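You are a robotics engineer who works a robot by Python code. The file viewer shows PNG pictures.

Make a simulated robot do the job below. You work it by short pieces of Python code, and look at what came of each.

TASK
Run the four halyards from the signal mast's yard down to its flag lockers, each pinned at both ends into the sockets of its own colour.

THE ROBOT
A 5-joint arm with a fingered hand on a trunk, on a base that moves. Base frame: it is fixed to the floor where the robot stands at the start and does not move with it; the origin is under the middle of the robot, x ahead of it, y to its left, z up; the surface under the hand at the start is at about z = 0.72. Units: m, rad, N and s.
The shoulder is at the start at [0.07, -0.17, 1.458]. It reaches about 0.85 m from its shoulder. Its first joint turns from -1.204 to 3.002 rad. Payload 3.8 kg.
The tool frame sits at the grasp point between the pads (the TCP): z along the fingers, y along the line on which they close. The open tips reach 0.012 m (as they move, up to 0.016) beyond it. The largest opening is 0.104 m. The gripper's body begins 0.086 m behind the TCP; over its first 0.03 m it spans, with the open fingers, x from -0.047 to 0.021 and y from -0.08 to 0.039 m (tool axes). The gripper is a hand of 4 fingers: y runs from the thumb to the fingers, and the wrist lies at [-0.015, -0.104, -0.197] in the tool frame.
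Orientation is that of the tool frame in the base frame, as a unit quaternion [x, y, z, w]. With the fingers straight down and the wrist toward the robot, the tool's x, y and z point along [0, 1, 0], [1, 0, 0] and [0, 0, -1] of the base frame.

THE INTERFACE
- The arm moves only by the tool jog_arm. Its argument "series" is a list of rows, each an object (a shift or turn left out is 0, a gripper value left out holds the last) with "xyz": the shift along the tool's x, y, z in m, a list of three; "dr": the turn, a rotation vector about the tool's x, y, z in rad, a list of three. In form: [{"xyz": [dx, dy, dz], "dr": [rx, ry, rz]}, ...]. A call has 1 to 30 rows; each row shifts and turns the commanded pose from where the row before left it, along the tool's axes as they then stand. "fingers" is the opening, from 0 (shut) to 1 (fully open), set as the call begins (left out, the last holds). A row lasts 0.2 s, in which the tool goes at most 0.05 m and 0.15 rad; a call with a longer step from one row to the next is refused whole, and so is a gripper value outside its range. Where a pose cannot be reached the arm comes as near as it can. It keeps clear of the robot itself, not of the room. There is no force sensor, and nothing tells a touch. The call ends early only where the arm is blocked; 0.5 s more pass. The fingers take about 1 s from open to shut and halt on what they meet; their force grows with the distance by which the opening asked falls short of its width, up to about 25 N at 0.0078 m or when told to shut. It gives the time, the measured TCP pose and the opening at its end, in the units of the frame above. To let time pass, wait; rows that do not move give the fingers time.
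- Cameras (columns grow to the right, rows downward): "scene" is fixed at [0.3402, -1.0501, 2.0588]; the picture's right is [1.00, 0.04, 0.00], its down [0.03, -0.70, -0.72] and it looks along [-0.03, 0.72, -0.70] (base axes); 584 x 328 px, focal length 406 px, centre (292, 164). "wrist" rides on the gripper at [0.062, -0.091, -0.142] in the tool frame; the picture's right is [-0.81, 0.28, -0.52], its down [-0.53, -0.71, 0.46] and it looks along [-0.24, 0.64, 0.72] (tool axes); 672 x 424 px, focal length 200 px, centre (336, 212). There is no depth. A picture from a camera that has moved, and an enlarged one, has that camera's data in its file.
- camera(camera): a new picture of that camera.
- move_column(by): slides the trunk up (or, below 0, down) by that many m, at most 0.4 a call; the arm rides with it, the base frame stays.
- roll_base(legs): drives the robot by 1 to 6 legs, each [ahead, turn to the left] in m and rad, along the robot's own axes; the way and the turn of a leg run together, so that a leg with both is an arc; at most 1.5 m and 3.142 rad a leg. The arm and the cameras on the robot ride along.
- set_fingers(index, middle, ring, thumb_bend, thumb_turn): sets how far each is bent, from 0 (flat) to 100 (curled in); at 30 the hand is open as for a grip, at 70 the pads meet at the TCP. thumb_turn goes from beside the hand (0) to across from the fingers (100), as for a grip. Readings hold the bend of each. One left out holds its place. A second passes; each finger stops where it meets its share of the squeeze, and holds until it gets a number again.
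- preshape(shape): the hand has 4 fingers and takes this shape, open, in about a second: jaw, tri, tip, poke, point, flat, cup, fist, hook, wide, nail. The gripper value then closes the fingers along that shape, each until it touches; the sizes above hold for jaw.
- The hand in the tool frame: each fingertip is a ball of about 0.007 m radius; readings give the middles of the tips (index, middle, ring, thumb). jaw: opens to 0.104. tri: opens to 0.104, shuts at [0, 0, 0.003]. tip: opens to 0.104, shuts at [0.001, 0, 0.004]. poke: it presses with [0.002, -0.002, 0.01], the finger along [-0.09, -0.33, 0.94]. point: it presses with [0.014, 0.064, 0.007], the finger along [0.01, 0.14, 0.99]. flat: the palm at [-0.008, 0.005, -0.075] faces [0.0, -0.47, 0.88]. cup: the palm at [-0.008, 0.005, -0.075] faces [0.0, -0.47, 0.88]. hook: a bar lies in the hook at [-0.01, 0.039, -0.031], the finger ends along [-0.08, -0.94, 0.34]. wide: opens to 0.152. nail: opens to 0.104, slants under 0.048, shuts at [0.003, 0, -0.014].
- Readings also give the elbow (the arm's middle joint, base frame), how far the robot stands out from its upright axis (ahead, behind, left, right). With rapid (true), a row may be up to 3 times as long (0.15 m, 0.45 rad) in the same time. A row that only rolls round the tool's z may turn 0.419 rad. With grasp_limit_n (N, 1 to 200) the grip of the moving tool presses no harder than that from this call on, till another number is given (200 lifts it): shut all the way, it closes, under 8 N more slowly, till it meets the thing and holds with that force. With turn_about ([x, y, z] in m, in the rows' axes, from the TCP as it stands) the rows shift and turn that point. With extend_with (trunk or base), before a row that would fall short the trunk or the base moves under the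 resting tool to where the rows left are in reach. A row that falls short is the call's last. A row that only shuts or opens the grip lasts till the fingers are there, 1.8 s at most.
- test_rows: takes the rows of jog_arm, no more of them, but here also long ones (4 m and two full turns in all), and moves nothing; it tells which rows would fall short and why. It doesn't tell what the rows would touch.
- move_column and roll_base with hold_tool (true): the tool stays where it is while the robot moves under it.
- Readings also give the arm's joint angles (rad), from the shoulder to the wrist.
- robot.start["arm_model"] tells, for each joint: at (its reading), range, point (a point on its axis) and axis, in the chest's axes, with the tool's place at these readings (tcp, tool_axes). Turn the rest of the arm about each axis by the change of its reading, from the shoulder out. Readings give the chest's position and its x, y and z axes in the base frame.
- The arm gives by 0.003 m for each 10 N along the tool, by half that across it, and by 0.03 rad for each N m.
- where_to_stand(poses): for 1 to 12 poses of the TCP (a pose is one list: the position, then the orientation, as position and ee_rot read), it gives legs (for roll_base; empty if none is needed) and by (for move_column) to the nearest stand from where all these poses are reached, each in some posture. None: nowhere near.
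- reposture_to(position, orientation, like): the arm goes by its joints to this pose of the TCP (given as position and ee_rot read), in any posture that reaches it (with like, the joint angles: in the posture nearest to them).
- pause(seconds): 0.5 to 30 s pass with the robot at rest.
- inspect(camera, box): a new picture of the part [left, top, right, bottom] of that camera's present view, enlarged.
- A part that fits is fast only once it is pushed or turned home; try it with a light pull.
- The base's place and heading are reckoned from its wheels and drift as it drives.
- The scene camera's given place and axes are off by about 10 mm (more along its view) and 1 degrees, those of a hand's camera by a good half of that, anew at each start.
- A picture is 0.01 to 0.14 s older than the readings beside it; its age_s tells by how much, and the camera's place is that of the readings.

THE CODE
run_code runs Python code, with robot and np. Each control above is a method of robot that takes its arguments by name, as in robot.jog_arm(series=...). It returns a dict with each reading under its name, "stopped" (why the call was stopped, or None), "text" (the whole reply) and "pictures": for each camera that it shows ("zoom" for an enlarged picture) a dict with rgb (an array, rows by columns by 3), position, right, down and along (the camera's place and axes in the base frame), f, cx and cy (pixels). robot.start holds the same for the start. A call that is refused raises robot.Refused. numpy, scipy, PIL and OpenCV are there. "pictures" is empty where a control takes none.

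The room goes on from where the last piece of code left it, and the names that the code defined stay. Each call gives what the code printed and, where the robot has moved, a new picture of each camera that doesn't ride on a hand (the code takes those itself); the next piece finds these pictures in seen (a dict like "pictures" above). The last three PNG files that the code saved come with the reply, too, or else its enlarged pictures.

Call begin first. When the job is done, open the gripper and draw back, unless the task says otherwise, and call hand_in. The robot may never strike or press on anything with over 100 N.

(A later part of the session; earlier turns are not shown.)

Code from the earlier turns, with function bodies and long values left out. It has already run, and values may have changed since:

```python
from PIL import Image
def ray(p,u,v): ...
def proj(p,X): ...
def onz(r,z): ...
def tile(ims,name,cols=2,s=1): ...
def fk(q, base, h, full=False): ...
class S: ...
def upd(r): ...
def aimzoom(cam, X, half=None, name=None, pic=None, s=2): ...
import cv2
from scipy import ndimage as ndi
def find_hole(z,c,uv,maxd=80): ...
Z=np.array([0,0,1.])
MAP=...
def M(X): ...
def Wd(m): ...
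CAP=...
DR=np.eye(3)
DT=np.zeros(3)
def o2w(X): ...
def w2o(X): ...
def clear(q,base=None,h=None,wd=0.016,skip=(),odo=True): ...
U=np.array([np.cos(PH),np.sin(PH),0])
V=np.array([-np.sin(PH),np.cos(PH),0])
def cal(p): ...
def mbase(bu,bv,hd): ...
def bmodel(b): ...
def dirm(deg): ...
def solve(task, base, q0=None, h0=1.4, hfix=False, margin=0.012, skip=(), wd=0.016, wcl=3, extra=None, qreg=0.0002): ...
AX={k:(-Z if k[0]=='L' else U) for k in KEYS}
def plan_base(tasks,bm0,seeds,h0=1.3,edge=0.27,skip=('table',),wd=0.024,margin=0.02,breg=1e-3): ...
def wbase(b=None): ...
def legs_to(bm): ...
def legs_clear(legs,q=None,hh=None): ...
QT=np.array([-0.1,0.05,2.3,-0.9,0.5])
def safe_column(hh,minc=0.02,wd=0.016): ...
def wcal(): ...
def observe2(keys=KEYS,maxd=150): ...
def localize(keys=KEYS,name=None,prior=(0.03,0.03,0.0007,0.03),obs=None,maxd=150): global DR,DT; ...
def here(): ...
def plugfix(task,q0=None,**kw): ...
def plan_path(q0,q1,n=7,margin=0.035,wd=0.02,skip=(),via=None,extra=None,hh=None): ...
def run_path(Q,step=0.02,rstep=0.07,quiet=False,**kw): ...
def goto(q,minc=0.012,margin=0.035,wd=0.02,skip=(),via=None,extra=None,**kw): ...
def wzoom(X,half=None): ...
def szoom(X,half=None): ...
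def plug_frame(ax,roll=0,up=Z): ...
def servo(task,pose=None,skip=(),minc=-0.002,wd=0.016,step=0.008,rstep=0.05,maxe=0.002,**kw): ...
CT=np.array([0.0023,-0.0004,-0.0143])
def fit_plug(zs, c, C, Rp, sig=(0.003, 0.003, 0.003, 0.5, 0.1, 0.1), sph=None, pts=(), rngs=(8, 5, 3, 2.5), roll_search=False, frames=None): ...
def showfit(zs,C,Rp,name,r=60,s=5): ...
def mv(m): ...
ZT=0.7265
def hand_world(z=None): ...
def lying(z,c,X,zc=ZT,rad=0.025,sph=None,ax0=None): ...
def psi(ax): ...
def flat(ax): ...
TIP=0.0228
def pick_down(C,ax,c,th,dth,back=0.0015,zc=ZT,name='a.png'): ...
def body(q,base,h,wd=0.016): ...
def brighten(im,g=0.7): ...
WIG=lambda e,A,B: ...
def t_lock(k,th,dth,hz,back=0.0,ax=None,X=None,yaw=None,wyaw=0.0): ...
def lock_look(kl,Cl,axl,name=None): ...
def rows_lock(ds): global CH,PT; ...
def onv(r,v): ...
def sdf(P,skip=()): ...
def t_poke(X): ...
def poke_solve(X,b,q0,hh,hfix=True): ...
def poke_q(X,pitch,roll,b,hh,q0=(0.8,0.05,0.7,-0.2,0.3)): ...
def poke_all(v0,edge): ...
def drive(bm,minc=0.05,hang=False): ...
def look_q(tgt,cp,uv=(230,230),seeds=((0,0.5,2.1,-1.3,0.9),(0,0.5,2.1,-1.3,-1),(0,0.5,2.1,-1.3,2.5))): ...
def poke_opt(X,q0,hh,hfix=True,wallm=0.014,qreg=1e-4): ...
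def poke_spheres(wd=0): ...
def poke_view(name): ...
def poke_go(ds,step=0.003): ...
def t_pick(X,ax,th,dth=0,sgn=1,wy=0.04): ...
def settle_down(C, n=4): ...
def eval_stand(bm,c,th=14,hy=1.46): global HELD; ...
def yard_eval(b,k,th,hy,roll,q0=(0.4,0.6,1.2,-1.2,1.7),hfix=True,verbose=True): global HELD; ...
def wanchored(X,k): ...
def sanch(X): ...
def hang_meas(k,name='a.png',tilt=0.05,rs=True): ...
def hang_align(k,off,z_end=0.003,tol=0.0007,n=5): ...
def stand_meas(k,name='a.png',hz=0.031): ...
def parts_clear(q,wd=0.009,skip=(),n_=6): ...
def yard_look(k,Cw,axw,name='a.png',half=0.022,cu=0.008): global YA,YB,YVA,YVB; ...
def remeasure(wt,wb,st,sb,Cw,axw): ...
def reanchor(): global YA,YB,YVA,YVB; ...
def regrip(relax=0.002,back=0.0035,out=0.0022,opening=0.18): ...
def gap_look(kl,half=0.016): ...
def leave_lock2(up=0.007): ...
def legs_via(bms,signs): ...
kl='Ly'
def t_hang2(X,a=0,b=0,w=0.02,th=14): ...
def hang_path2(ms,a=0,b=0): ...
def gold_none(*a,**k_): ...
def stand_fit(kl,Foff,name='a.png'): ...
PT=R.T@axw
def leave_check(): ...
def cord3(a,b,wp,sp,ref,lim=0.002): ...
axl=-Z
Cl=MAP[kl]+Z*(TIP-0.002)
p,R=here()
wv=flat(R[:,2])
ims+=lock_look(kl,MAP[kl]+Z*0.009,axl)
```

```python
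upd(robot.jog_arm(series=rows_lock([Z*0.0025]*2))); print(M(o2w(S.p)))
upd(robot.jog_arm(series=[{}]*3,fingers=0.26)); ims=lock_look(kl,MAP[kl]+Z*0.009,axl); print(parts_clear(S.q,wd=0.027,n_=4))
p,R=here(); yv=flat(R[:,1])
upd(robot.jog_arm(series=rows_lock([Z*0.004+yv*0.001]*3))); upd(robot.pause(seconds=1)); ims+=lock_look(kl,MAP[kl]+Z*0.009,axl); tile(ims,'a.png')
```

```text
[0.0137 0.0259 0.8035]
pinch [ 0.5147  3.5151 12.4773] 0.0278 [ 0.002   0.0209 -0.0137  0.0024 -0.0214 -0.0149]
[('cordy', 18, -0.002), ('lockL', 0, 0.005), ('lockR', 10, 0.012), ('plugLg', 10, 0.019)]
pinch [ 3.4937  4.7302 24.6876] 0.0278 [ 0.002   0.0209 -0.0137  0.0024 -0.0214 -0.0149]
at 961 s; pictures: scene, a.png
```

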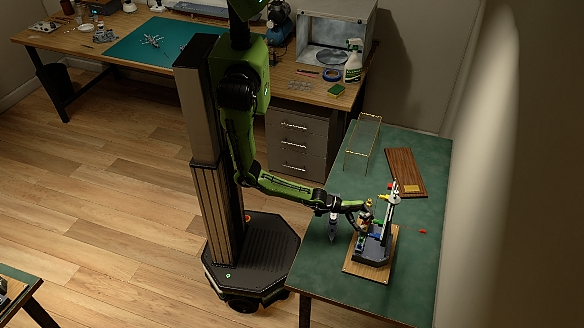

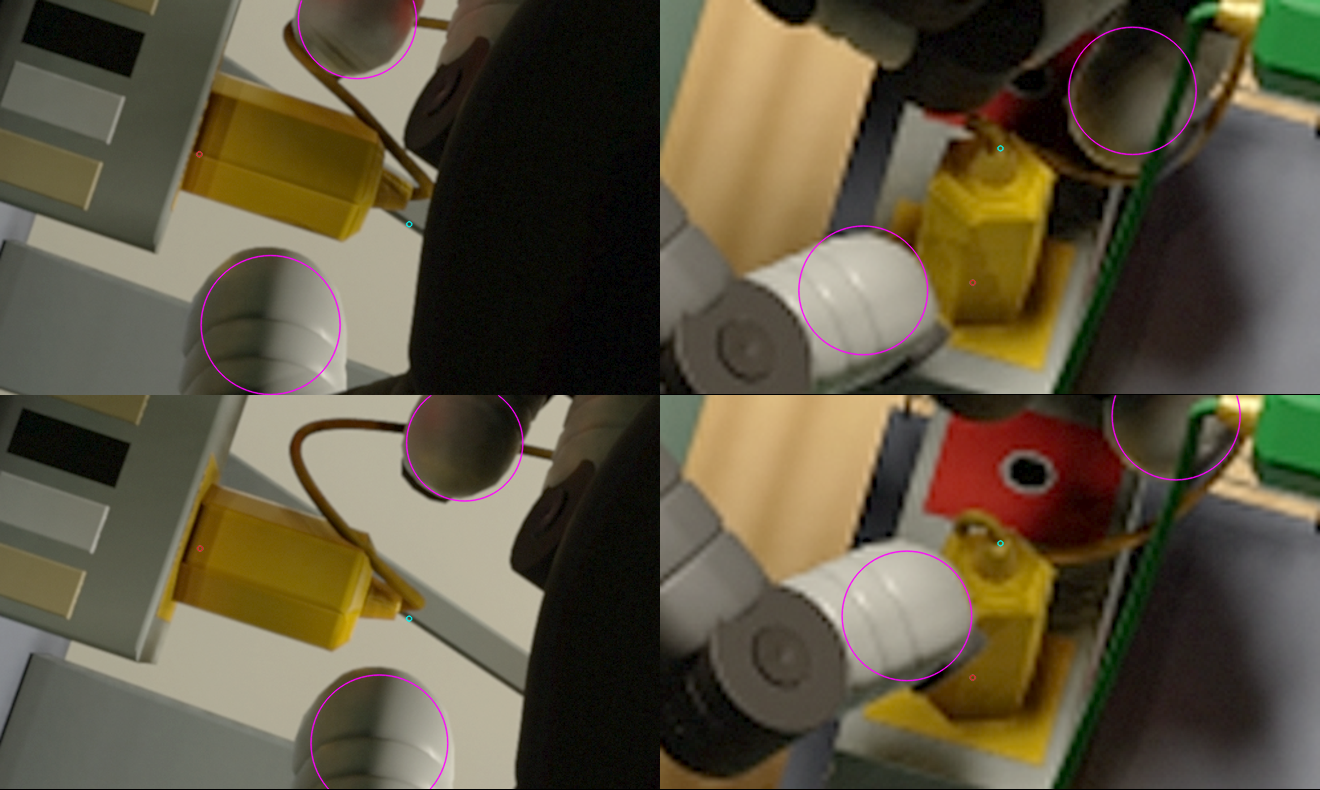

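```python
p,R=here(); wv=flat(R[:,2]); upd(robot.jog_arm(series=rows_lock([-wv*0.004+Z*0.001]*6+[-wv*0.004-U*0.012+Z*0.003,-U*0.02+Z*0.003,-U*0.005+Z*0.004])))
upd(robot.pause(seconds=3))
print(M(o2w(S.p)),parts_clear(S.q,wd=0.028))
CAP['plugLy']=([0,0.03,0.795],[0,0.03,0.813],0.007)
a=wzoom(MAP['Ly']+Z*0.015+V*0.012); b=szoom(MAP['Ly']+Z*0.02,20)
tile([brighten(x['rgb'],0.7) for x in (a,b)],'a.png',cols=2,s=1.2)
```

```text
[-0.0482  0.0425  0.8291] [('boatmast', 15, 0.035), ('lockL', 2, 0.044), ('cordy', 2, 0.049), ('railL', 2, 0.052), ('boatsup', 14, 0.059), ('deck', 2, 0.062)]
at 967 s; pictures: scene, a.png
```

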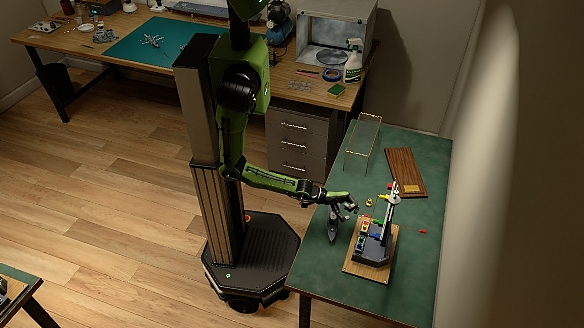

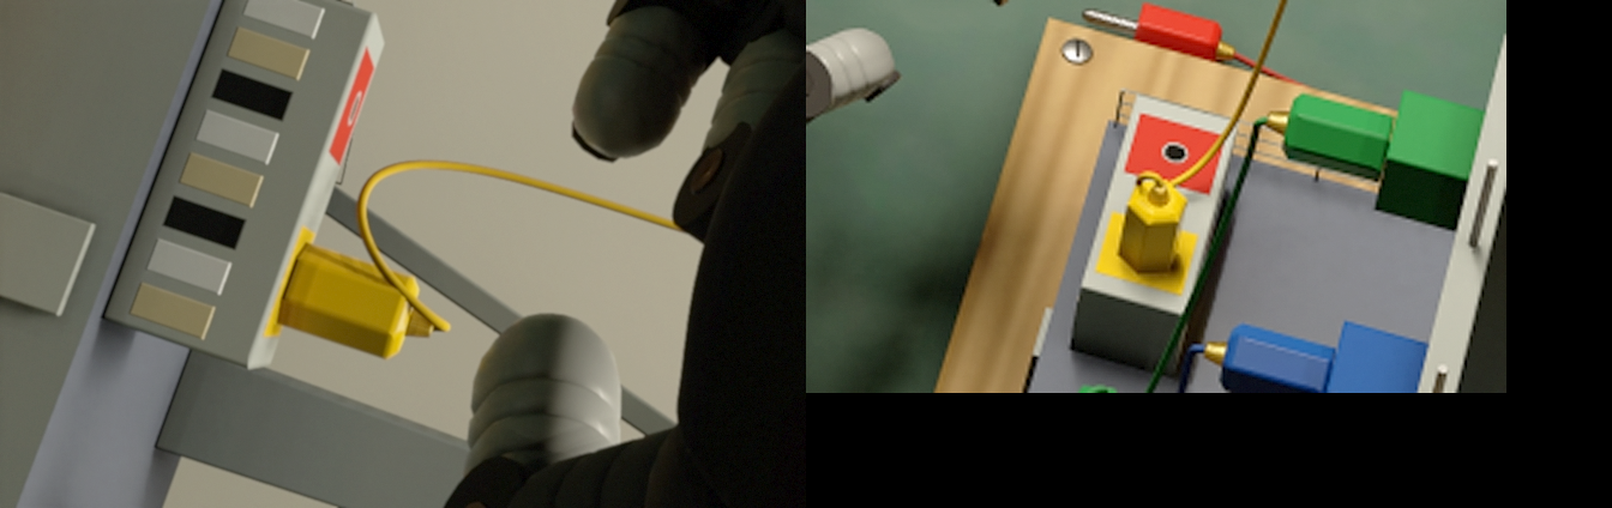

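```python
b['cx']+=0.7*b['f']/4837
hz=find_hole(b,'r',proj(b,MAP['Lr']),maxd=30); print(hz, proj(b,MAP['Lr']), proj(a,MAP['Lr']), np.array([354,110])/1.2)
a3=dict(a); d=np.array([354,110])/1.2-proj(a,MAP['Lr']); a3['cx']+=d[0]; a3['cy']+=d[1]
wp=np.array([(445,326),(415,300),(385,265),(366,225),(366,195),(385,172),(420,163),(480,170),(560,190),(670,223)])/1.2
sp=np.array([(1160,186),(1150,175),(1140,179),(1145,188),(1168,186),(1200,165),(1230,130),(1255,75),(1283,3)])/1.2-[672,0]
cord3(a3,b,wp,sp,MAP['Lr'])
safe_column(1.46,wd=0.028)
X1=Wd([-0.01,0.15,ZT]); X2=Wd([0.22,0.15,ZT])
z1=szoom(X1,24); z2=szoom(X2,24); z3=szoom(Wd([0.11,0.17,ZT]),70)
C1,R1=lying(z1,'r',X1,ax0=dirm(180)); C2,R2=lying(z2,'r',X2,ax0=dirm(0))
tile([z1['rgb'],z2['rgb'],z3['rgb']],'a.png')
```

```text
(array([307.7321, 127.5609]), np.int64(268)) [309.472  127.7294] [294.3823 100.5347] [295.      91.6667]
[371. 272.] [(12, [-3.0, -28.0, 25.0], 0.2), (51, [2.0, -28.0, 25.0], 0.0)]
[346. 250.] [(2, [-1.0, -26.0, 19.0], 0.0), (24, [-6.0, -26.0, 20.0], 0.0), (46, [-0.0, -26.0, 19.0], 0.0)]
[321. 221.] [(0, [-1.0, -22.0, 13.0], 0.4), (31, [-5.0, -22.0, 13.0], 0.0), (40, [-3.0, -22.0, 13.0], 0.0)]
[305. 188.] [(0, [-1.0, -17.0, 8.0], 0.0), (25, [-6.0, -17.0, 9.0], 0.0), (45, [-1.0, -17.0, 8.0], 0.0)]
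[305. 162.] [(12, [-4.0, -13.0, 7.0], 0.4), (52, [2.0, -12.0, 6.0], 0.1)]
[321. 143.] [(60, [6.0, -8.0, 8.0], 0.1)]
[350. 136.] [(68, [9.0, -4.0, 13.0], 0.2)]
[400. 142.] [(76, [11.0, -2.0, 22.0], 0.0)]
[467. 158.] [(85, [13.0, -0.0, 36.0], 0.2)]
[558. 186.] [(94, [15.0, 1.0, 56.0], 0.0)]
lying [-0.0109  0.1476  0.7265] -179.2 0.052
lying [0.2221 0.1488 0.7265] 0.4 0.217
at 969 s; pictures: scene, a.png
```

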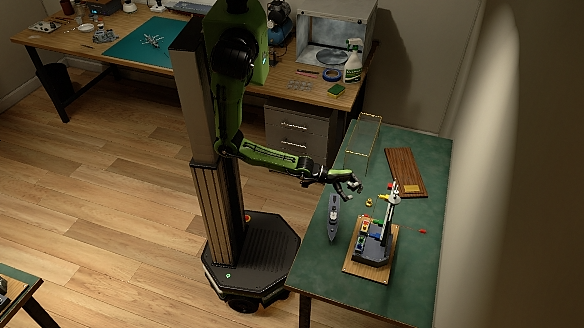

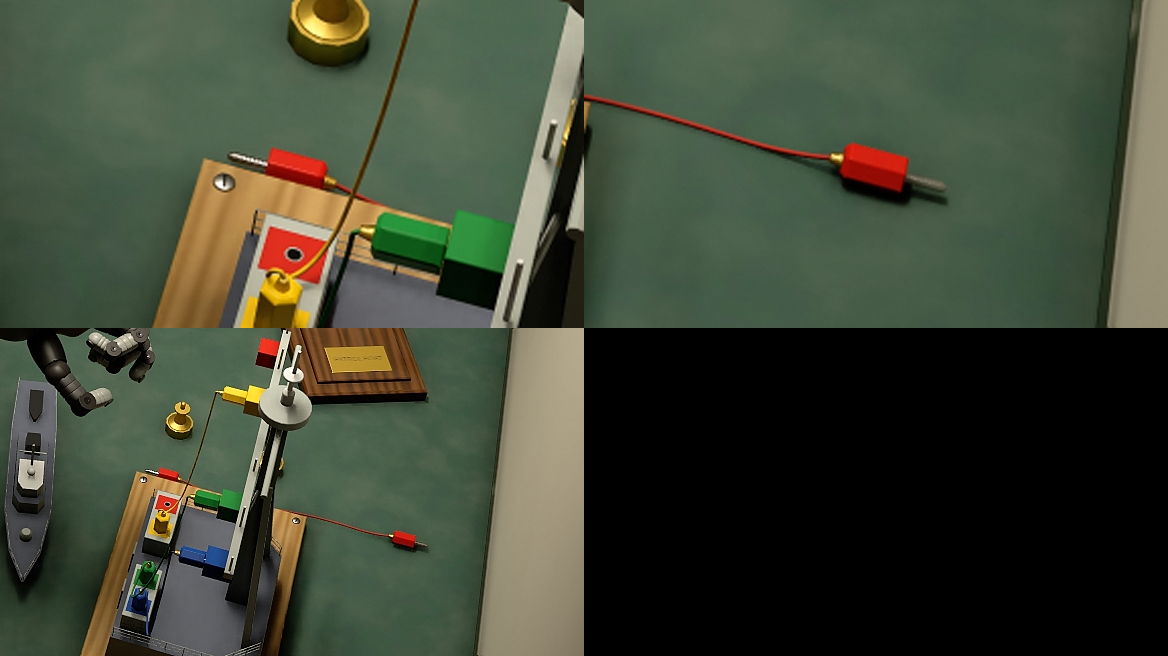

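```python
CAP['cordy']=([0.019,0.06,0.955],[0.013,0.06,0.83],0.003)
ax2=flat(R2[:,0]); HELD=False; seen_=[]
for bm0 in [(-0.52,0.59,22),(-0.5,0.45,10),(-0.5,0.6,0),(-0.5,0.5,-20),(-0.5,0.35,30)]:
    for sd in ([0.48,0.81,0.97,-1.14,1.86],[0.3,0.3,1.2,-1.0,1.0]):
        for th in (15,):
            bm,res,cst=plan_base([t_pick(C2+0.001*Z,ax2,th,2)],bm0,[sd],h0=1.12)
            print(bm0,'->',bm.round(3),res,cst)
```

```text
(-0.52, 0.59, 22) -> [-0.499  0.537 29.084] [(array([ 0.4197,  0.804 ,  0.887 , -1.2945,  1.8386]), np.float64(1.143), 0.0, (0.0363, 'wall', 26), (-70, 48))] 0.0011
(-0.52, 0.59, 22) -> [-0.494  0.529 31.102] [(array([ 0.375 ,  0.7944,  0.821 , -1.2207,  1.898 ]), np.float64(1.176), 0.0, (0.0362, 'wall', 26), (-70, 48))] 0.001
(-0.5, 0.45, 10) -> [-0.503  0.546 28.371] [(array([ 0.4593,  0.8149,  0.8795, -1.3061,  1.7987]), np.float64(1.126), 0.0, (0.0363, 'wall', 26), (-70, 48))] 0.0011
(-0.5, 0.45, 10) -> [-0.494  0.529 30.593] [(array([ 0.3783,  0.7945,  0.8486, -1.2447,  1.8892]), np.float64(1.169), 0.0, (0.0363, 'wall', 26), (-70, 48))] 0.0011
(-0.5, 0.6, 0) -> [-0.51   0.56  28.029] [(array([ 0.5086,  0.8309,  0.8357, -1.292 ,  1.7547]), np.float64(1.111), 0.0, (0.0363, 'wall', 26), (-70, 48))] 0.0012
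(-0.5, 0.6, 0) -> [-0.496  0.533 28.693] [(array([ 0.4113,  0.8005,  0.9298, -1.3269,  1.8404]), np.float64(1.138), 0.0001, (0.0363, 'wall', 26), (-70, 48))] 0.0012
(-0.5, 0.5, -20) -> [-0.519  0.582 29.109] [(array([ 0.5766,  0.8617,  0.6752, -1.1886,  1.7092]), np.float64(1.11), 0.0001, (0.0363, 'wall', 26), (-70, 48))] 0.0014
(-0.5, 0.5, -20) -> [-0.494  0.529 29.411] [(array([ 0.3892,  0.7955,  0.9126, -1.3026,  1.8663]), np.float64(1.152), 0.0, (0.0363, 'wall', 26), (-70, 48))] 0.0014
(-0.5, 0.35, 30) -> [-0.494  0.479 35.897] [(array([ 0.3005,  0.7761,  0.8207, -1.2236,  2.0159]), np.float64(1.207), 0.0, (0.0362, 'wall', 26), (-70, 48))] 0.001
(-0.5, 0.35, 30) -> [-0.494  0.487 35.045] [(array([ 0.3111,  0.779 ,  0.8255, -1.2259,  1.9969]), np.float64(1.202), 0.0, (0.0363, 'wall', 26), (-70, 48))] 0.001
at 969 s; pictures: none, as the robot has not moved
```

```python
k='Yr'; kl='Lr'
def allclear(q,b,hh,wd,skip=(),n_=5):
    P,r=body(q,b,hh,wd); D,n=sdf(M(P),skip); D=D-r[:,None]; dm=D.min(0); return [(n[j],int(D[:,j].argmin()),round(float(dm[j]),3)) for j in np.argsort(dm)[:n_]]
BR=(-0.497,0.49,34.5); b=mbase(*BR)
HELD=False; q,hh,e=solve(t_pick(C2+0.001*Z,ax2,15,1),b,[0.31,0.78,0.83,-1.23,2.0],h0=1.2,wcl=0); print(q,hh,e,allclear(q,b,hh,0.026,('table',),7))
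for bm_ in [BR,(-0.497,0.42,26),(-0.497,0.36,26),(-0.51,0.45,15),(-0.53,0.35,10),(-0.56,0.25,5)]:
    b=mbase(*bm_); print(bm_); yard_eval(b,k,14,1.46,0)
    for a_ in (0,10):
        q,_,e=solve(t_hang2(Wd([0,0.06,1.035]),a_,0),b,[0,0.5,2,-1.3,1.2],h0=1.46,hfix=True,wcl=0); R=fk(q,b,1.46)[1]; print('   hang',q,round(e,4),allclear(q,b,1.46,0.009,n_=2),'pin at',round(psi(R@PT)))
HELD=False
for bm_ in [(-0.56,0.25,-10),(-0.56,0.34,-10),(-0.55,0.35,0),(-0.53,0.35,10),(-0.54,0.42,-18)]:
    b=mbase(*bm_); q,hh,e=solve(t_lock(kl,22,1,0.012),b,[-0.1,0.1,1.4,-0.1,-1.1],h0=1.36,wcl=0); R=fk(q,b,hh)[1]; print(bm_,'lock',q,round(hh,3),round(e,4),'y at',round(psi(R[:,1])),allclear(q,b,hh,0.026,('lockL','lockR')))
```

```text
[ 0.3538  0.7824  0.8131 -1.2596  1.9422] 1.1909401171682592 5.349612769700023e-06 [('wall', 26, 0.032), ('board', 20, 0.042), ('deck', 20, 0.065), ('railL', 20, 0.065), ('br2', 24, 0.07), ('yard', 29, 0.075), ('ant0.14', 29, 0.076)]
(-0.497, 0.49, 34.5)
     [-0.39, 0.84, 1.51, -1.54, 2.39] 1.46 0.0 roll -14 [('Yy', 3, 0.009), ('plugYy', 3, 0.013), ('yard', 3, 0.017), ('ant0.08', 3, 0.018)]
     [-0.49, 0.84, 1.61, -1.57, 2.47] 1.46 0.0 roll -14 [('plugYy', 3, 0.018), ('cordy', 3, 0.023), ('Yy', 3, 0.037), ('yard', 3, 0.049)]
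   hang [-0.75    1.1001  1.7211 -1.6171  2.7485] 0.0094 [('uyard', 28, 0.044), ('disc', 2, 0.046)] pin at 1
   hang [-0.75    1.1036  1.7211 -1.6151  2.6771] 0.0062 [('uyard', 28, 0.043), ('disc', 2, 0.045)] pin at 3
(-0.497, 0.42, 26)
     [-0.15, 0.66, 1.62, -1.58, 2.18] 1.46 0.0 roll 1 [('plugYy', 4, 0.0), ('Yy', 4, 0.003), ('cordy', 4, 0.015), ('yard', 4, 0.016)]
     [-0.26, 0.67, 1.73, -1.61, 2.24] 1.46 0.0 roll 1 [('plugYy', 4, 0.008), ('cordy', 4, 0.013), ('Yy', 4, 0.034), ('yard', 4, 0.048)]
   hang [-0.1912  0.8106  1.73   -1.9213  2.3825] 0.0042 [('disc', 28, 0.041), ('ant0.04', 28, 0.042)] pin at -16
   hang [-0.1921  0.8139  1.7305 -1.9149  2.3105] 0.0009 [('disc', 28, 0.041), ('ant0.04', 28, 0.041)] pin at -13
(-0.497, 0.36, 26)
     [-0.1, 0.56, 1.68, -1.64, 2.16] 1.46 0.0 roll 7 [('plugYy', 4, -0.005), ('Yy', 4, 0.002), ('cordy', 4, 0.011), ('yard', 4, 0.016)]
     [-0.19, 0.57, 1.78, -1.66, 2.21] 1.46 0.0 roll 7 [('plugYy', 4, 0.005), ('cordy', 4, 0.009), ('Yy', 4, 0.034), ('yard', 4, 0.048)]
   hang [-0.1491  0.727   1.839  -1.96    2.3107] 0.0018 [('ant0.04', 28, 0.041), ('disc', 28, 0.042)] pin at -11
   hang [-0.5679  1.0069  2.0347 -1.3655  2.0959] 0.0007 [('disc', 4, 0.024), ('mtop2', 4, 0.028)] pin at 35
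(-0.51, 0.45, 15)
     [0.07, 0.54, 1.49, -1.49, 1.91] 1.46 0.0 roll 9 [('plugYy', 4, -0.006), ('Yy', 4, 0.002), ('cordy', 4, 0.01), ('yard', 4, 0.016)]
     [-0.03, 0.56, 1.61, -1.52, 1.96] 1.46 0.0 roll 8 [('plugYy', 4, 0.004), ('cordy', 4, 0.008), ('Yy', 4, 0.034), ('yard', 4, 0.048)]
   hang [ 0.0939  0.6797  1.5905 -1.8305  2.1109] 0.0 [('disc', 28, 0.04), ('ant0.04', 28, 0.041)] pin at -17
   hang [-0.3209  0.8992  1.8346 -1.1941  1.7657] 0.0 [('disc', 4, 0.026), ('mtop2', 4, 0.029)] pin at 32
(-0.53, 0.35, 10)
     [0.25, 0.29, 1.44, -1.53, 1.82] 1.46 0.0 roll 23 [('plugYy', 4, -0.007), ('Yy', 4, 0.002), ('cordy', 4, 0.007), ('yard', 5, 0.018)]
     [0.15, 0.3, 1.57, -1.57, 1.84] 1.46 0.0 roll 22 [('plugYy', 4, 0.003), ('cordy', 4, 0.004), ('Yy', 4, 0.034), ('yard', 5, 0.049)]
   hang [ 0.0061  0.5077  1.8477 -1.374   1.2705] 0.0 [('disc', 4, 0.019), ('mtop2', 4, 0.027)] pin at 40
   hang [-0.1249  0.5689  1.888  -1.0687  1.1225] 0.0 [('disc', 4, 0.031), ('mtop2', 4, 0.035)] pin at 55
(-0.56, 0.25, 5)
     [0.42, 0.05, 1.25, -1.48, 1.79] 1.46 0.0 roll 36 [('plugYy', 5, -0.009), ('Yy', 5, 0.003), ('cordy', 5, 0.004), ('yard', 9, 0.019)]
     [0.32, 0.05, 1.4, -1.53, 1.79] 1.46 0.0 roll 36 [('plugYy', 5, 0.004), ('cordy', 4, 0.005), ('Yy', 4, 0.034), ('yard', 5, 0.05)]
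   hang [ 0.1671  0.1737  1.7676 -1.2713  0.6662] 0.0 [('disc', 4, 0.029), ('uyard', 4, 0.034)] pin at 64
   hang [ 0.0774  0.1837  1.8072 -1.0533  0.5742] 0.0 [('disc', 18, 0.038), ('uyard', 3, 0.042)] pin at 69
(-0.56, 0.25, -10) lock [ 0.4313 -0.13    0.25    0.572  -1.4284] 1.421 0.0025 y at 46 [('cordy', 19, 0.005), ('plugLy', 8, 0.006), ('boatmast', 27, 0.014), ('boatsup', 26, 0.017), ('railL', 2, 0.02)]
(-0.56, 0.34, -10) lock [ 0.1135 -0.0229  1.234  -0.0788 -1.3394] 1.315 0.0 y at 41 [('cordy', 19, 0.006), ('plugLy', 8, 0.009), ('boatsup', 26, 0.012), ('boatmast', 26, 0.018), ('railL', 2, 0.019)]
(-0.55, 0.35, 0) lock [-0.0137  0.199   1.3029 -0.0237 -1.1097] 1.327 0.0 y at 47 [('cordy', 19, 0.006), ('plugLy', 8, 0.007), ('boatmast', 27, 0.012), ('boatsup', 26, 0.016), ('railL', 1, 0.019)]
(-0.53, 0.35, 10) lock [-0.1936  0.4101  1.297   0.1564 -0.8944] 1.346 0.0 y at 58 [('plugLy', 9, 0.003), ('cordy', 19, 0.007), ('boatmast', 24, 0.018), ('railL', 1, 0.019), ('boatsup', 26, 0.022)]
(-0.54, 0.42, -18) lock [ 0.1831 -0.0271  1.1825 -0.0969 -1.3437] 1.304 0.0 y at 33 [('cordy', 19, 0.005), ('plugLy', 8, 0.012), ('boatsup', 26, 0.012), ('railL', 2, 0.019), ('boat', 26, 0.026)]
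at 969 s; pictures: none, as the robot has not moved
```

```python
goto(QT,wd=0.028,minc=0.03)
legs=legs_to(list(BR)); print(legs,legs_clear(legs))
drive(list(BR))
for cp in ([-0.18,0.25,1.08],[-0.15,0.3,1.1],[-0.2,0.2,1.1]):
    q=look_q(Wd([0.03,0.1,0.87]),Wd(cp)); p,R=fk(q,wbase(),S.h); print(q,clear(q,wd=0.028),M(p))
```

```text
path (0.0472, 'plugYy', 2)
at [-0.0284  0.076   1.1786] q err [-0.001 -0.001  0.     0.001 -0.006] h 1.4597 w 0.0278
[[0, 1.2037512839009343], [0.36246761128922217, 0], [0, -0.7792222147193706]] (0.1508, 'mtop', 18)
[[0.0, 1.204], [0.362, 0.0], [0.0, -0.779]] (0.1508, 'mtop', 18) 
[-0.4884  0.4793 32.2138]
[-0.6456  0.7215  2.0955 -1.1934 -1.2529] (0.111, 'case', 4) [-0.027   0.2479  0.9783]
[-0.4639  0.7193  2.1043 -1.4116 -0.9006] (0.1317, 'ant0.14', 10) [0.0058 0.2533 1.0128]
[-0.75    0.7376  2.1093 -1.1366 -1.491 ] (0.1214, 'case', 20) [-0.0519  0.2396  0.9686]
at 982 s; pictures: scene
```

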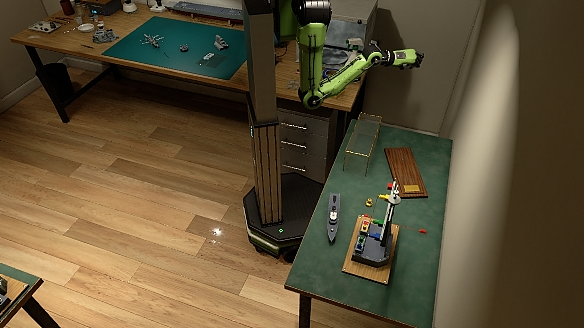

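```python
print(AX)
def find_screw(z,uv,rpx):
    im=cv2.GaussianBlur(z['rgb'].astype(np.float32),(0,0),1.0); sat=(im[...,0]-im[...,2])/(im.sum(2)/3+12)
    yy,xx=np.mgrid[:im.shape[0],:im.shape[1]]; d=np.hypot(xx-uv[0],yy-uv[1]); ring=(d<rpx*4)
    wood=np.percentile(sat[ring],70); lo_=np.percentile(sat[ring],2); m=(sat<(wood+lo_)/2)&(im[...,0]>=im[...,1]*0.97)
    m=ndi.binary_fill_holes(ndi.binary_closing(m,iterations=2)); m=ndi.binary_opening(m,iterations=2); lab,n=ndi.label(m); best=None
    for i in range(1,n+1):
        y_,x_=np.nonzero(lab==i); A=len(x_)
        if not 0.25*np.pi*rpx**2<A<1.7*np.pi*rpx**2: continue
        c=np.array([x_.mean()+.5,y_.mean()+.5]); dd=np.linalg.norm(c-uv)
        if best is None or dd<best[0]: best=(dd,c,A)
    return best
SCR={}; ims=[]
for nm,m_ in dict(SFL=(-0.034,0.132),SFR=(-0.034,-0.132),SRL=(0.121,0.132),SRR=(0.121,-0.132)).items():
    X=Wd([*m_,0.7335]); z=szoom(X,24); z['cx']+=0.3*z['f']/4837; rpx=0.0038*z['f']/((X-z['position'])@z['along']); f_=find_screw(z,proj(z,X),rpx); im=z['rgb'].copy()
    if f_: SCR[nm]=onz(ray(z,*f_[1]),0.7335); print(nm,M(SCR[nm]),f_[2],round(np.pi*rpx**2)); cv2.drawMarker(im,tuple(int(x) for x in f_[1]),(255,0,255),cv2.MARKER_CROSS,10,1)
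    ims.append(im[84:244,212:372])
tile(ims,'a.png',cols=4,s=2)
```

```text
{'Lr': array([-0., -0., -1.]), 'Ly': array([-0., -0., -1.]), 'Lg': array([-0., -0., -1.]), 'Lb': array([-0., -0., -1.]), 'Yr': array([ 0.9537, -0.3008,  0.    ]), 'Yy': array([ 0.9537, -0.3008,  0.    ]), 'Yg': array([ 0.9537, -0.3008,  0.    ]), 'Yb': array([ 0.9537, -0.3008,  0.    ])}
SFL [-0.0318  0.1293  0.7335] 205 389
SFR [-0.0316 -0.1309  0.7335] 359 487
SRL [0.1193 0.1299 0.7335] 224 407
SRR [ 0.1196 -0.1304  0.7335] 394 512
at 982 s; pictures: a.png
```

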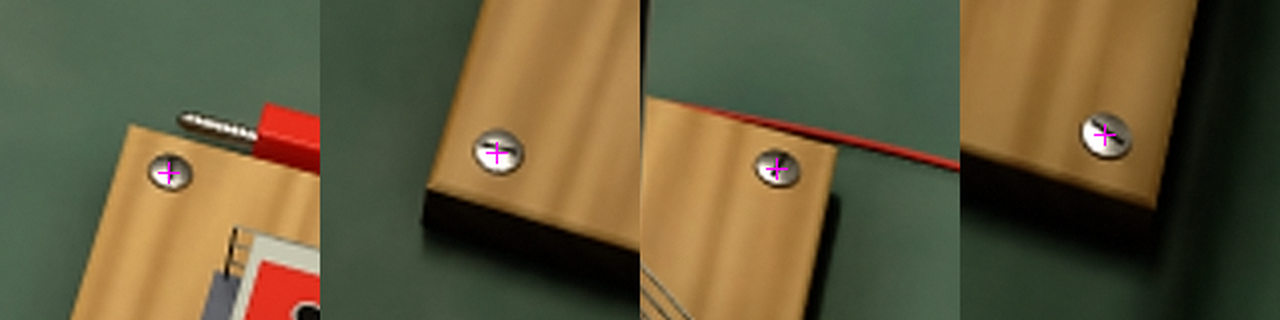

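```python
for nm,m_ in dict(SFL=(-0.0317,0.130),SFR=(-0.0317,-0.130),SRL=(0.1195,0.130),SRR=(0.1195,-0.130)).items(): MAP[nm]=Wd([*m_,0.7329]); AX[nm]=-Z
def obs_screws(keys=('SFL','SFR','SRL','SRR')):
    obs=[];ims=[]
    for k_ in keys:
        X=w2o(MAP[k_]); p=wcal(); d=X-p['position']
        if d@p['along']<0.02 or -d[2]<0.25*np.linalg.norm(d): continue
        c=proj(p,X)
        if not(4<c[0]<668 and 4<c[1]<420): continue
        z=aimzoom('wrist',X,pic=p); zc=cal(z); uv=proj(zc,X); rpx=0.0036*zc['f']/((X-zc['position'])@zc['along']); f_=find_screw(z,uv,rpx); im=z['rgb'].copy()
        if f_ is not None and f_[0]<4*rpx:
            o={a:b for a,b in zc.items() if a!='rgb'}; o.update(k=k_,uv=f_[1],A=f_[2]); obs.append(o); uv=f_[1]; cv2.drawMarker(im,tuple(int(x) for x in uv),(255,0,255),cv2.MARKER_CROSS,12,1)
        x0=int(np.clip(uv[0]-60,0,im.shape[1]-120));y0=int(np.clip(uv[1]-60,0,im.shape[0]-120)); ims.append(im[y0:y0+120,x0:x0+120])
    return obs,ims
def loc2(name='a.png',holes=('Lr','Yr'),first=True,maxd=200):
    global DR,DT
    oh,ih=observe2(list(holes),maxd)
    if first and len(oh)>=2: localize(obs=oh,prior=(0.03,0.03,0.0007,0.015))
    os_,is_=obs_screws(); tile(ih+is_,name,cols=8); obs=oh+os_
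    for it in range(3):
        if len(obs)<3: print('too few',[o['k'] for o in obs]); return obs
        D0=(DR.copy(),DT.copy()); localize(obs=obs); er=[np.linalg.norm(proj(o,w2o(MAP[o['k']]))-o['uv']) for o in obs]
        if max(er)<4: return obs
        DR,DT=D0; obs.pop(int(np.argmax(er)))
    return obs
q=look_q(Wd([0.03,0.1,0.85]),Wd([-0.15,0.3,1.1])); print(q,clear(q,wd=0.028))
goto(q,wd=0.028,minc=0.08,margin=0.09)
obs=loc2()
Image.fromarray(robot.camera(camera='wrist')['pictures']['wrist']['rgb']).save('b.png')
```

```text
[-0.4605  0.6952  2.0985 -1.4055 -0.9206] (0.1317, 'case', 4)
path (0.1256, 'case', 4)
at [0.0017 0.258  1.0063] q err [-0.0035  0.0048  0.0015  0.0045  0.0056] h 1.4611 w 0.0278
localize ['Lr', 'Yr'] shift [-1.9516 -5.1905  0.0171  2.5406] res px [ 0.   0.2 -0.1 -0.2] base [-0.4904  0.4841 32.4192]
localize ['Lr', 'Yr', 'SFL', 'SFR', 'SRL', 'SRR'] shift [-0.4378  0.672   0.4801  0.8134] res px [-0.4 -0.8  0.2 -0.1 -0.7  1.5  0.6 -0.9 -0.5  0.8  0.2 -1.5] base [-0.4902  0.4831 32.4658]
at 990 s; pictures: scene, a.png, b.png
```

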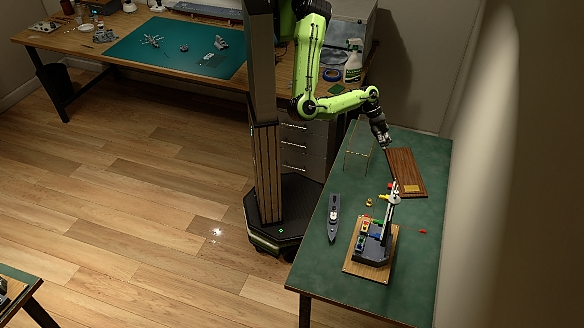

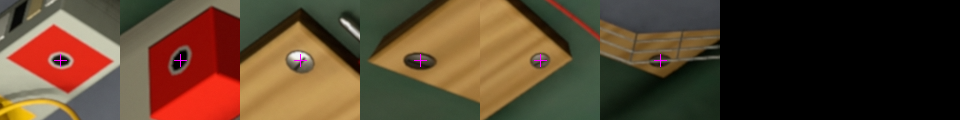

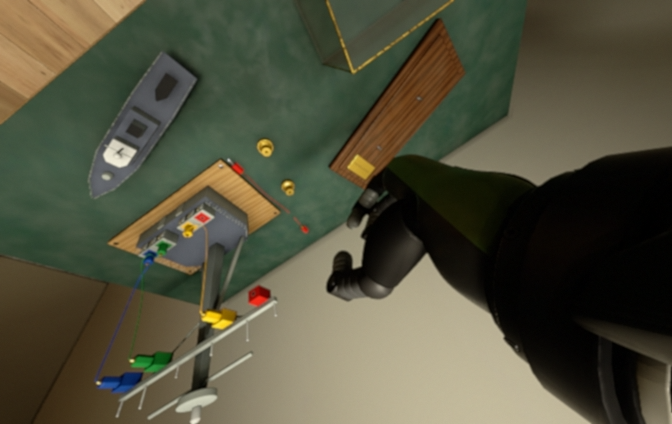

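```python
z=wzoom(C2); r_=lying(z,'r',C2,ax0=ax2)
bm=bmodel(wbase())
for dh in (0,1.5,3):
    b=mbase(bm[0],bm[1],bm[2]+dh); q,hh,e=solve(t_pick(C2+0.001*Z,ax2,15,1),b,[0.31,0.78,0.83,-1.23,2.0],h0=1.2,wcl=0); print(dh,q,round(hh,3),round(e,4),allclear(q,b,hh,0.026,('table',),8))
q,hg,e=solve(t_pick(C2+0.001*Z,ax2,15,1),wbase(),[0.31,0.78,0.83,-1.23,2.0],h0=1.2,wcl=0); qg=q
qh,_,e=solve(t_pick(C2+0.05*Z,ax2,15,8),wbase(),q,h0=hg,hfix=True,wcl=0); print(qh,e)
for hh in np.linspace(1.46,hg,7): print(round(hh,3),allclear(qh,wbase(),hh,0.026,(),4))
Q,c=plan_path(S.q,qh,wd=0.026,margin=0.06); print(c)
```

```text
lying [0.2219 0.1474 0.7265] 0.4 0.193
0 [ 0.3365  0.7757  0.9667 -1.3774  1.9294] 1.168 0.0 [('wall', 26, 0.032), ('board', 20, 0.042), ('deck', 20, 0.065), ('railL', 20, 0.065), ('Yr', 30, 0.069), ('br2', 24, 0.07), ('yard', 30, 0.071), ('ant0.14', 29, 0.073)]
1.5 [ 0.3267  0.7726  0.8819 -1.3046  1.9551] 1.19 0.0 [('wall', 26, 0.031), ('board', 20, 0.042), ('deck', 20, 0.065), ('railL', 20, 0.065), ('br2', 24, 0.07), ('yard', 30, 0.071), ('Yr', 30, 0.072), ('ant0.14', 29, 0.073)]
3 [ 0.322   0.7711  0.7978 -1.2347  1.978 ] 1.209 0.0 [('wall', 26, 0.031), ('board', 20, 0.042), ('deck', 20, 0.065), ('railL', 20, 0.065), ('br2', 24, 0.07), ('yard', 29, 0.073), ('ant0.14', 29, 0.074), ('Yr', 30, 0.075)]
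[ 0.4636  0.8054  0.9569 -1.585   1.7615] 0.001639908869028183
1.46 [('wall', 26, 0.007), ('uyard', 18, 0.121), ('ant0.14', 18, 0.135), ('ant0.08', 18, 0.141)]
1.411 [('wall', 26, 0.007), ('uyard', 18, 0.102), ('ant0.14', 18, 0.115), ('yard', 18, 0.121)]
1.363 [('wall', 26, 0.007), ('uyard', 20, 0.092), ('ant0.14', 20, 0.103), ('yard', 20, 0.105)]
1.314 [('wall', 26, 0.007), ('uyard', 22, 0.096), ('yard', 22, 0.1), ('ant0.14', 22, 0.1)]
1.265 [('wall', 26, 0.007), ('ant0.14', 30, 0.075), ('yard', 30, 0.087), ('Yr', 30, 0.097)]
1.217 [('wall', 26, 0.007), ('ant0.14', 30, 0.062), ('yard', 30, 0.066), ('Yr', 30, 0.074)]
1.168 [('wall', 26, 0.007), ('table', 10, 0.049), ('yard', 30, 0.061), ('ant0.14', 30, 0.062)]
(0.0075, 'wall', 26)
at 990 s; pictures: 1461_zoom.png
```

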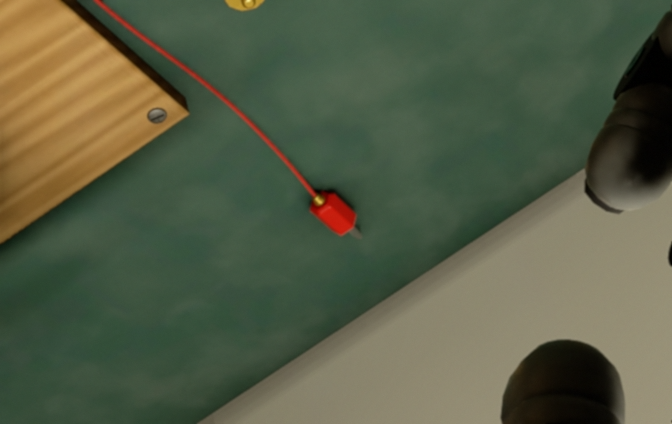

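```python
hg=1.175
qg,_,e=solve(t_pick(C2+0.001*Z,ax2,15.5,1),wbase(),qg,h0=hg,hfix=True,wcl=0); print(qg,e)
qh,_,e=solve(t_pick(C2+0.035*Z-0.02*U,ax2,17,1,wy=0.01),wbase(),qg,h0=hg,hfix=True,wcl=0); print(qh,e)
for hh in np.linspace(1.46,hg,7): print(round(hh,3),allclear(qh,wbase(),hh,0.026,(),5))
Q,c=plan_path(S.q,qh,wd=0.026,margin=0.06); print(c)
for q in Q: print(q,M(fk(q,wbase(),S.h)[0]),allclear(q,wbase(),S.h,0.026,(),3))
```

```text
[ 0.3183  0.7721  0.9666 -1.3423  1.9506] 0.0005600537142779399
[ 0.308   0.7932  1.0949 -1.5939  2.1354] 0.0023060456471493186
1.46 [('wall', 26, 0.037), ('uyard', 18, 0.087), ('ant0.14', 18, 0.097), ('ant0.08', 18, 0.108), ('yard', 18, 0.109)]
1.412 [('wall', 26, 0.037), ('uyard', 20, 0.069), ('ant0.14', 20, 0.075), ('yard', 20, 0.084), ('ant0.08', 20, 0.09)]
1.365 [('wall', 26, 0.037), ('ant0.14', 22, 0.067), ('uyard', 22, 0.068), ('yard', 20, 0.068), ('Yr', 20, 0.074)]
1.318 [('wall', 26, 0.037), ('yard', 22, 0.062), ('ant0.14', 22, 0.065), ('Yr', 22, 0.069), ('uyard', 22, 0.073)]
1.27 [('wall', 26, 0.037), ('yard', 22, 0.071), ('Yr', 22, 0.071), ('ant0.14', 29, 0.071), ('ant0.08', 22, 0.093)]
1.223 [('wall', 26, 0.037), ('ant0.14', 29, 0.068), ('yard', 29, 0.068), ('railL', 18, 0.069), ('Yr', 30, 0.072)]
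1.175 [('table', 10, 0.033), ('board', 18, 0.037), ('wall', 26, 0.037), ('railL', 20, 0.053), ('deck', 20, 0.056)]
(0.0374, 'wall', 26)
[-0.464  0.7    2.1   -1.401 -0.915] [0.0016 0.2634 1.0086] [('case', 4, 0.132), ('ant0.14', 10, 0.14), ('yard', 9, 0.147)]
[-0.3675  0.7117  1.9744 -1.4251 -0.5337] [0.0218 0.2449 0.9987] [('ant0.14', 10, 0.117), ('yard', 8, 0.122), ('Yr', 9, 0.126)]
[-0.271   0.7233  1.8487 -1.4492 -0.1524] [0.0432 0.2317 0.9916] [('ant0.14', 9, 0.1), ('yard', 8, 0.103), ('Yr', 8, 0.109)]
[-0.1745  0.735   1.7231 -1.4733  0.2289] [0.0676 0.2223 0.9879] [('ant0.14', 19, 0.086), ('yard', 8, 0.091), ('Yr', 8, 0.1)]
[-0.078   0.7466  1.5975 -1.4974  0.6102] [0.0954 0.2139 0.9881] [('ant0.14', 19, 0.076), ('yard', 19, 0.085), ('Yr', 8, 0.097)]
[ 0.0185  0.7583  1.4718 -1.5216  0.9915] [0.1257 0.2039 0.993 ] [('ant0.14', 19, 0.075), ('yard', 19, 0.085), ('uyard', 18, 0.094)]
[ 0.115   0.7699  1.3462 -1.5457  1.3728] [0.1562 0.19   1.0025] [('ant0.14', 19, 0.082), ('uyard', 18, 0.088), ('yard', 19, 0.092)]
[ 0.2115  0.7816  1.2206 -1.5698  1.7541] [0.1836 0.171  1.0164] [('wall', 26, 0.065), ('uyard', 18, 0.086), ('ant0.14', 18, 0.09)]
[ 0.308   0.7932  1.0949 -1.5939  2.1354] [0.2044 0.1474 1.0333] [('wall', 26, 0.037), ('uyard', 18, 0.088), ('ant0.14', 18, 0.098)]
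at 990 s; pictures: none, as the robot has not moved
```

```python
run_path(Q,fingers=0.25,step=0.015)
safe_column(1.27,minc=0.025,wd=0.026); print(S.h,S.r['elbow'],M(o2w(np.array(S.r['elbow']))),allclear(S.q,wbase(),S.h,0.026,(),8))
z=wzoom(C2); C,Rp=lying(z,'r',C2,ax0=ax2,sph=hand_world(z)); ax=flat(Rp[:,0]); showfit([z],C,Rp,'a.png')
Image.fromarray(robot.camera(camera='wrist')['pictures']['wrist']['rgb']).save('b.png')
```

```text
at [0.2057 0.1457 1.0291] q err [ 0.004  -0.0012 -0.0089  0.0039 -0.0024] h 1.4612 w 0.0271
1.2691 [0.525, 0.1779, 1.0521] [-0.1239  0.2309  1.0516] [('wall', 26, 0.037), ('ant0.14', 29, 0.069), ('yard', 23, 0.071), ('Yr', 22, 0.072), ('ant0.08', 22, 0.094), ('Yy', 22, 0.096), ('strL', 22, 0.097), ('railL', 18, 0.098)]
lying [0.2229 0.1467 0.7265] 0.1 0.432
at 1005 s; pictures: scene, a.png, b.png
```

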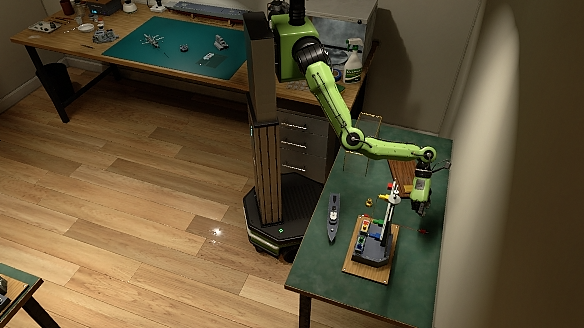

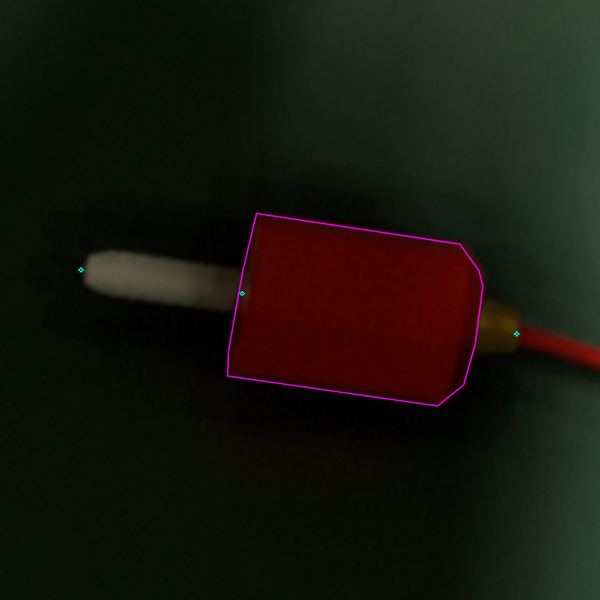

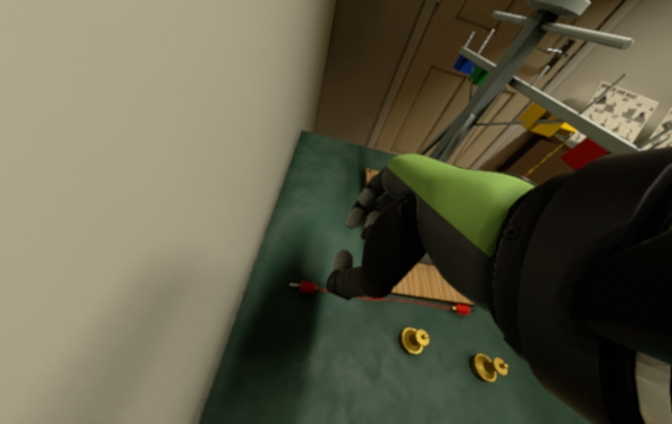

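```python
q,hg,e=solve(t_pick(C+0.001*Z,ax,15,0.5),wbase(),qg,h0=1.17,wcl=0); print(q,hg,e); qg=q
safe_column(hg,minc=0.022,wd=0.026); print(S.h,allclear(S.q,wbase(),S.h,0.026,(),6))
for hz in (0.02,0.01,0.005,0.001):
    q,_,e=plugfix(t_pick(C-ax*0.0015+hz*Z,ax,15.5,0.5),qg); print(hz,q,round(e,4),allclear(q,wbase(),S.h,0.026,('table',),3))
z=wzoom(C); C,Rp,cst=fit_plug([z],'r',C,plug_frame(ax),sig=(0.003,0.003,0.00005,0.03,0.01,0.1),sph=hand_world(z),rngs=(12,6,3,2.5)); ax=flat(Rp[:,0]); print(M(C),psi(ax),cst); showfit([z],C,Rp,'a.png')
```

```text
[ 0.3428  0.7772  0.9642 -1.3845  1.9274] 1.1660669252728315 2.8347688586380804e-06
1.1655 [('table', 10, 0.023), ('board', 18, 0.03), ('wall', 26, 0.036), ('railL', 20, 0.052), ('deck', 20, 0.053), ('br2', 23, 0.071)]
0.02 [ 0.3418  0.7951  1.0208 -1.4685  1.942 ] 0.0023 [('wall', 26, 0.027), ('board', 18, 0.049), ('railL', 20, 0.064)]
0.01 [ 0.3385  0.7866  0.9965 -1.4314  1.9385] 0.0014 [('wall', 26, 0.029), ('board', 18, 0.046), ('railL', 20, 0.063)]
0.005 [ 0.3373  0.7824  0.9837 -1.4123  1.9363] 0.0009 [('wall', 26, 0.03), ('board', 20, 0.044), ('deck', 20, 0.063)]
0.001 [ 0.3365  0.7789  0.9732 -1.3968  1.9344] 0.0005 [('wall', 26, 0.03), ('board', 20, 0.041), ('deck', 20, 0.063)]
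[0.2222 0.147  0.7265] -0.09888279195038942 0.37626463661638
at 1007 s; pictures: scene, a.png
```

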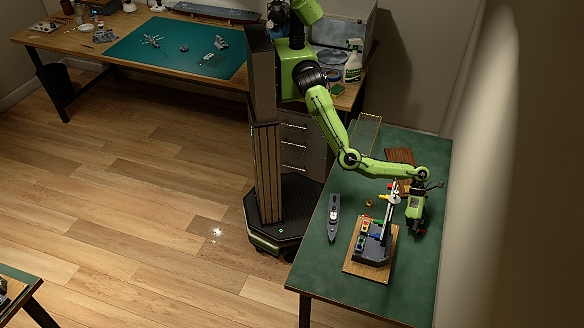

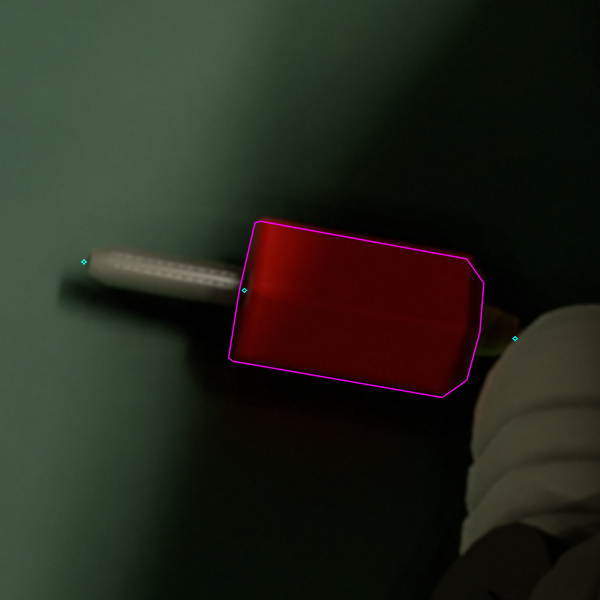

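```python
servo(t_pick(C-ax*0.0015+0.018*Z,ax,15.5,0.5),wd=0.026,maxe=0.004,minc=0.012)
z=wzoom(C); C,Rp,cst=fit_plug([z],'r',C,plug_frame(ax),sig=(0.003,0.003,0.00005,0.03,0.01,0.1),sph=hand_world(z),rngs=(12,6,3,2.5)); ax=flat(Rp[:,0]); print(M(C),psi(ax),cst); im0=showfit([z],C,Rp,None)
Image.fromarray(brighten(np.array(im0[0]),0.55)).save('b.png')
assert np.linalg.norm((C-C2)[:2])<0.004
C,ax=pick_down(C,ax,'r',15.5,0.5)
Image.fromarray(brighten(np.array(Image.open('a.png')),0.55)).save('a.png')
```

```text
[0.2242 0.1466 0.7265] 0.6480741095664224 0.21084010195939934
plug [0.2238 0.1483 0.7265] 0.4 0.213 in tool [-0.0012 -0.0019  0.0087]
plug [0.2241 0.1476 0.7265] -0.3 0.239 in tool [-0.0012  0.0011  0.0061]
tips [[0.2219 0.1268 0.7273]
 [0.2221 0.1685 0.7275]] th 15.0
in tool [ 0.0015 -0.0001  0.001 ] [ 0.9646 -0.0075  0.2637]
at 1011 s; pictures: scene, b.png, a.png
```

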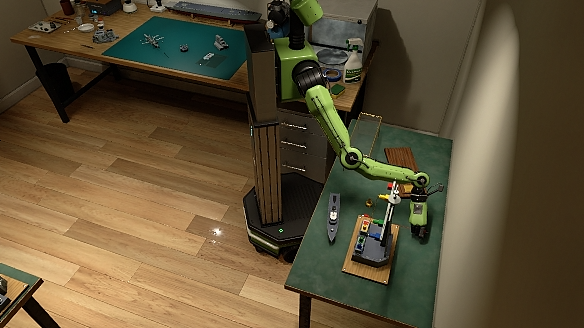

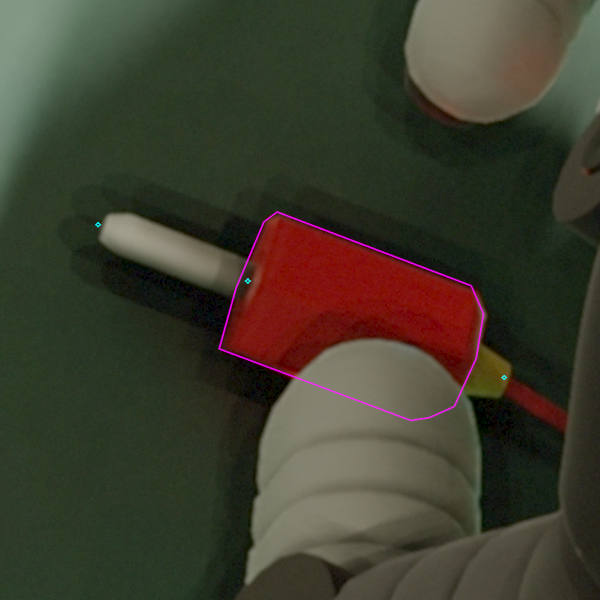

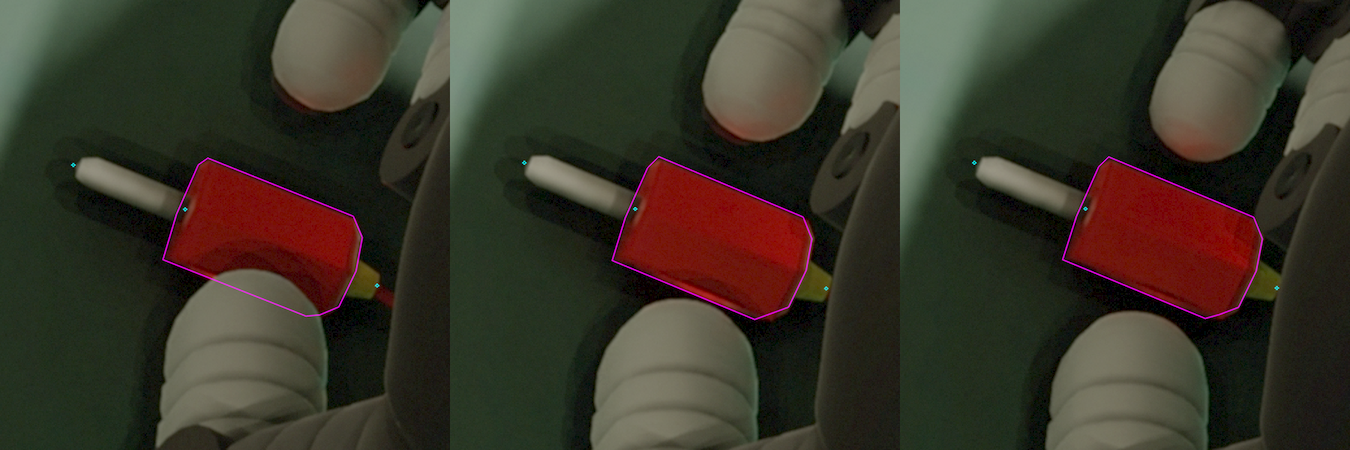

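```python
settle_down(C,n=2)
z=wzoom(C); C2_,Rp,cst=fit_plug([z],'r',C,plug_frame(ax),sig=(0.003,0.003,0.00005,0.03,0.01,0.1),sph=hand_world(z),rngs=(12,6,3,2.5)); showfit([z],C2_,Rp,'a.png')
Image.fromarray(brighten(np.array(Image.open('a.png')),0.55)).save('a.png')
print('in tool',z['tR'].T@(C2_-z['tp'])-CT)
```

```text
step 0 picture shift [ 5 -3] 1.0 [0.7264 0.7276]
step 1 picture shift [ 2 -2] 1.0 [0.7262 0.7275]
in tool [ 0.001   0.0005 -0.0002]
at 1012 s; pictures: scene, a.png
```

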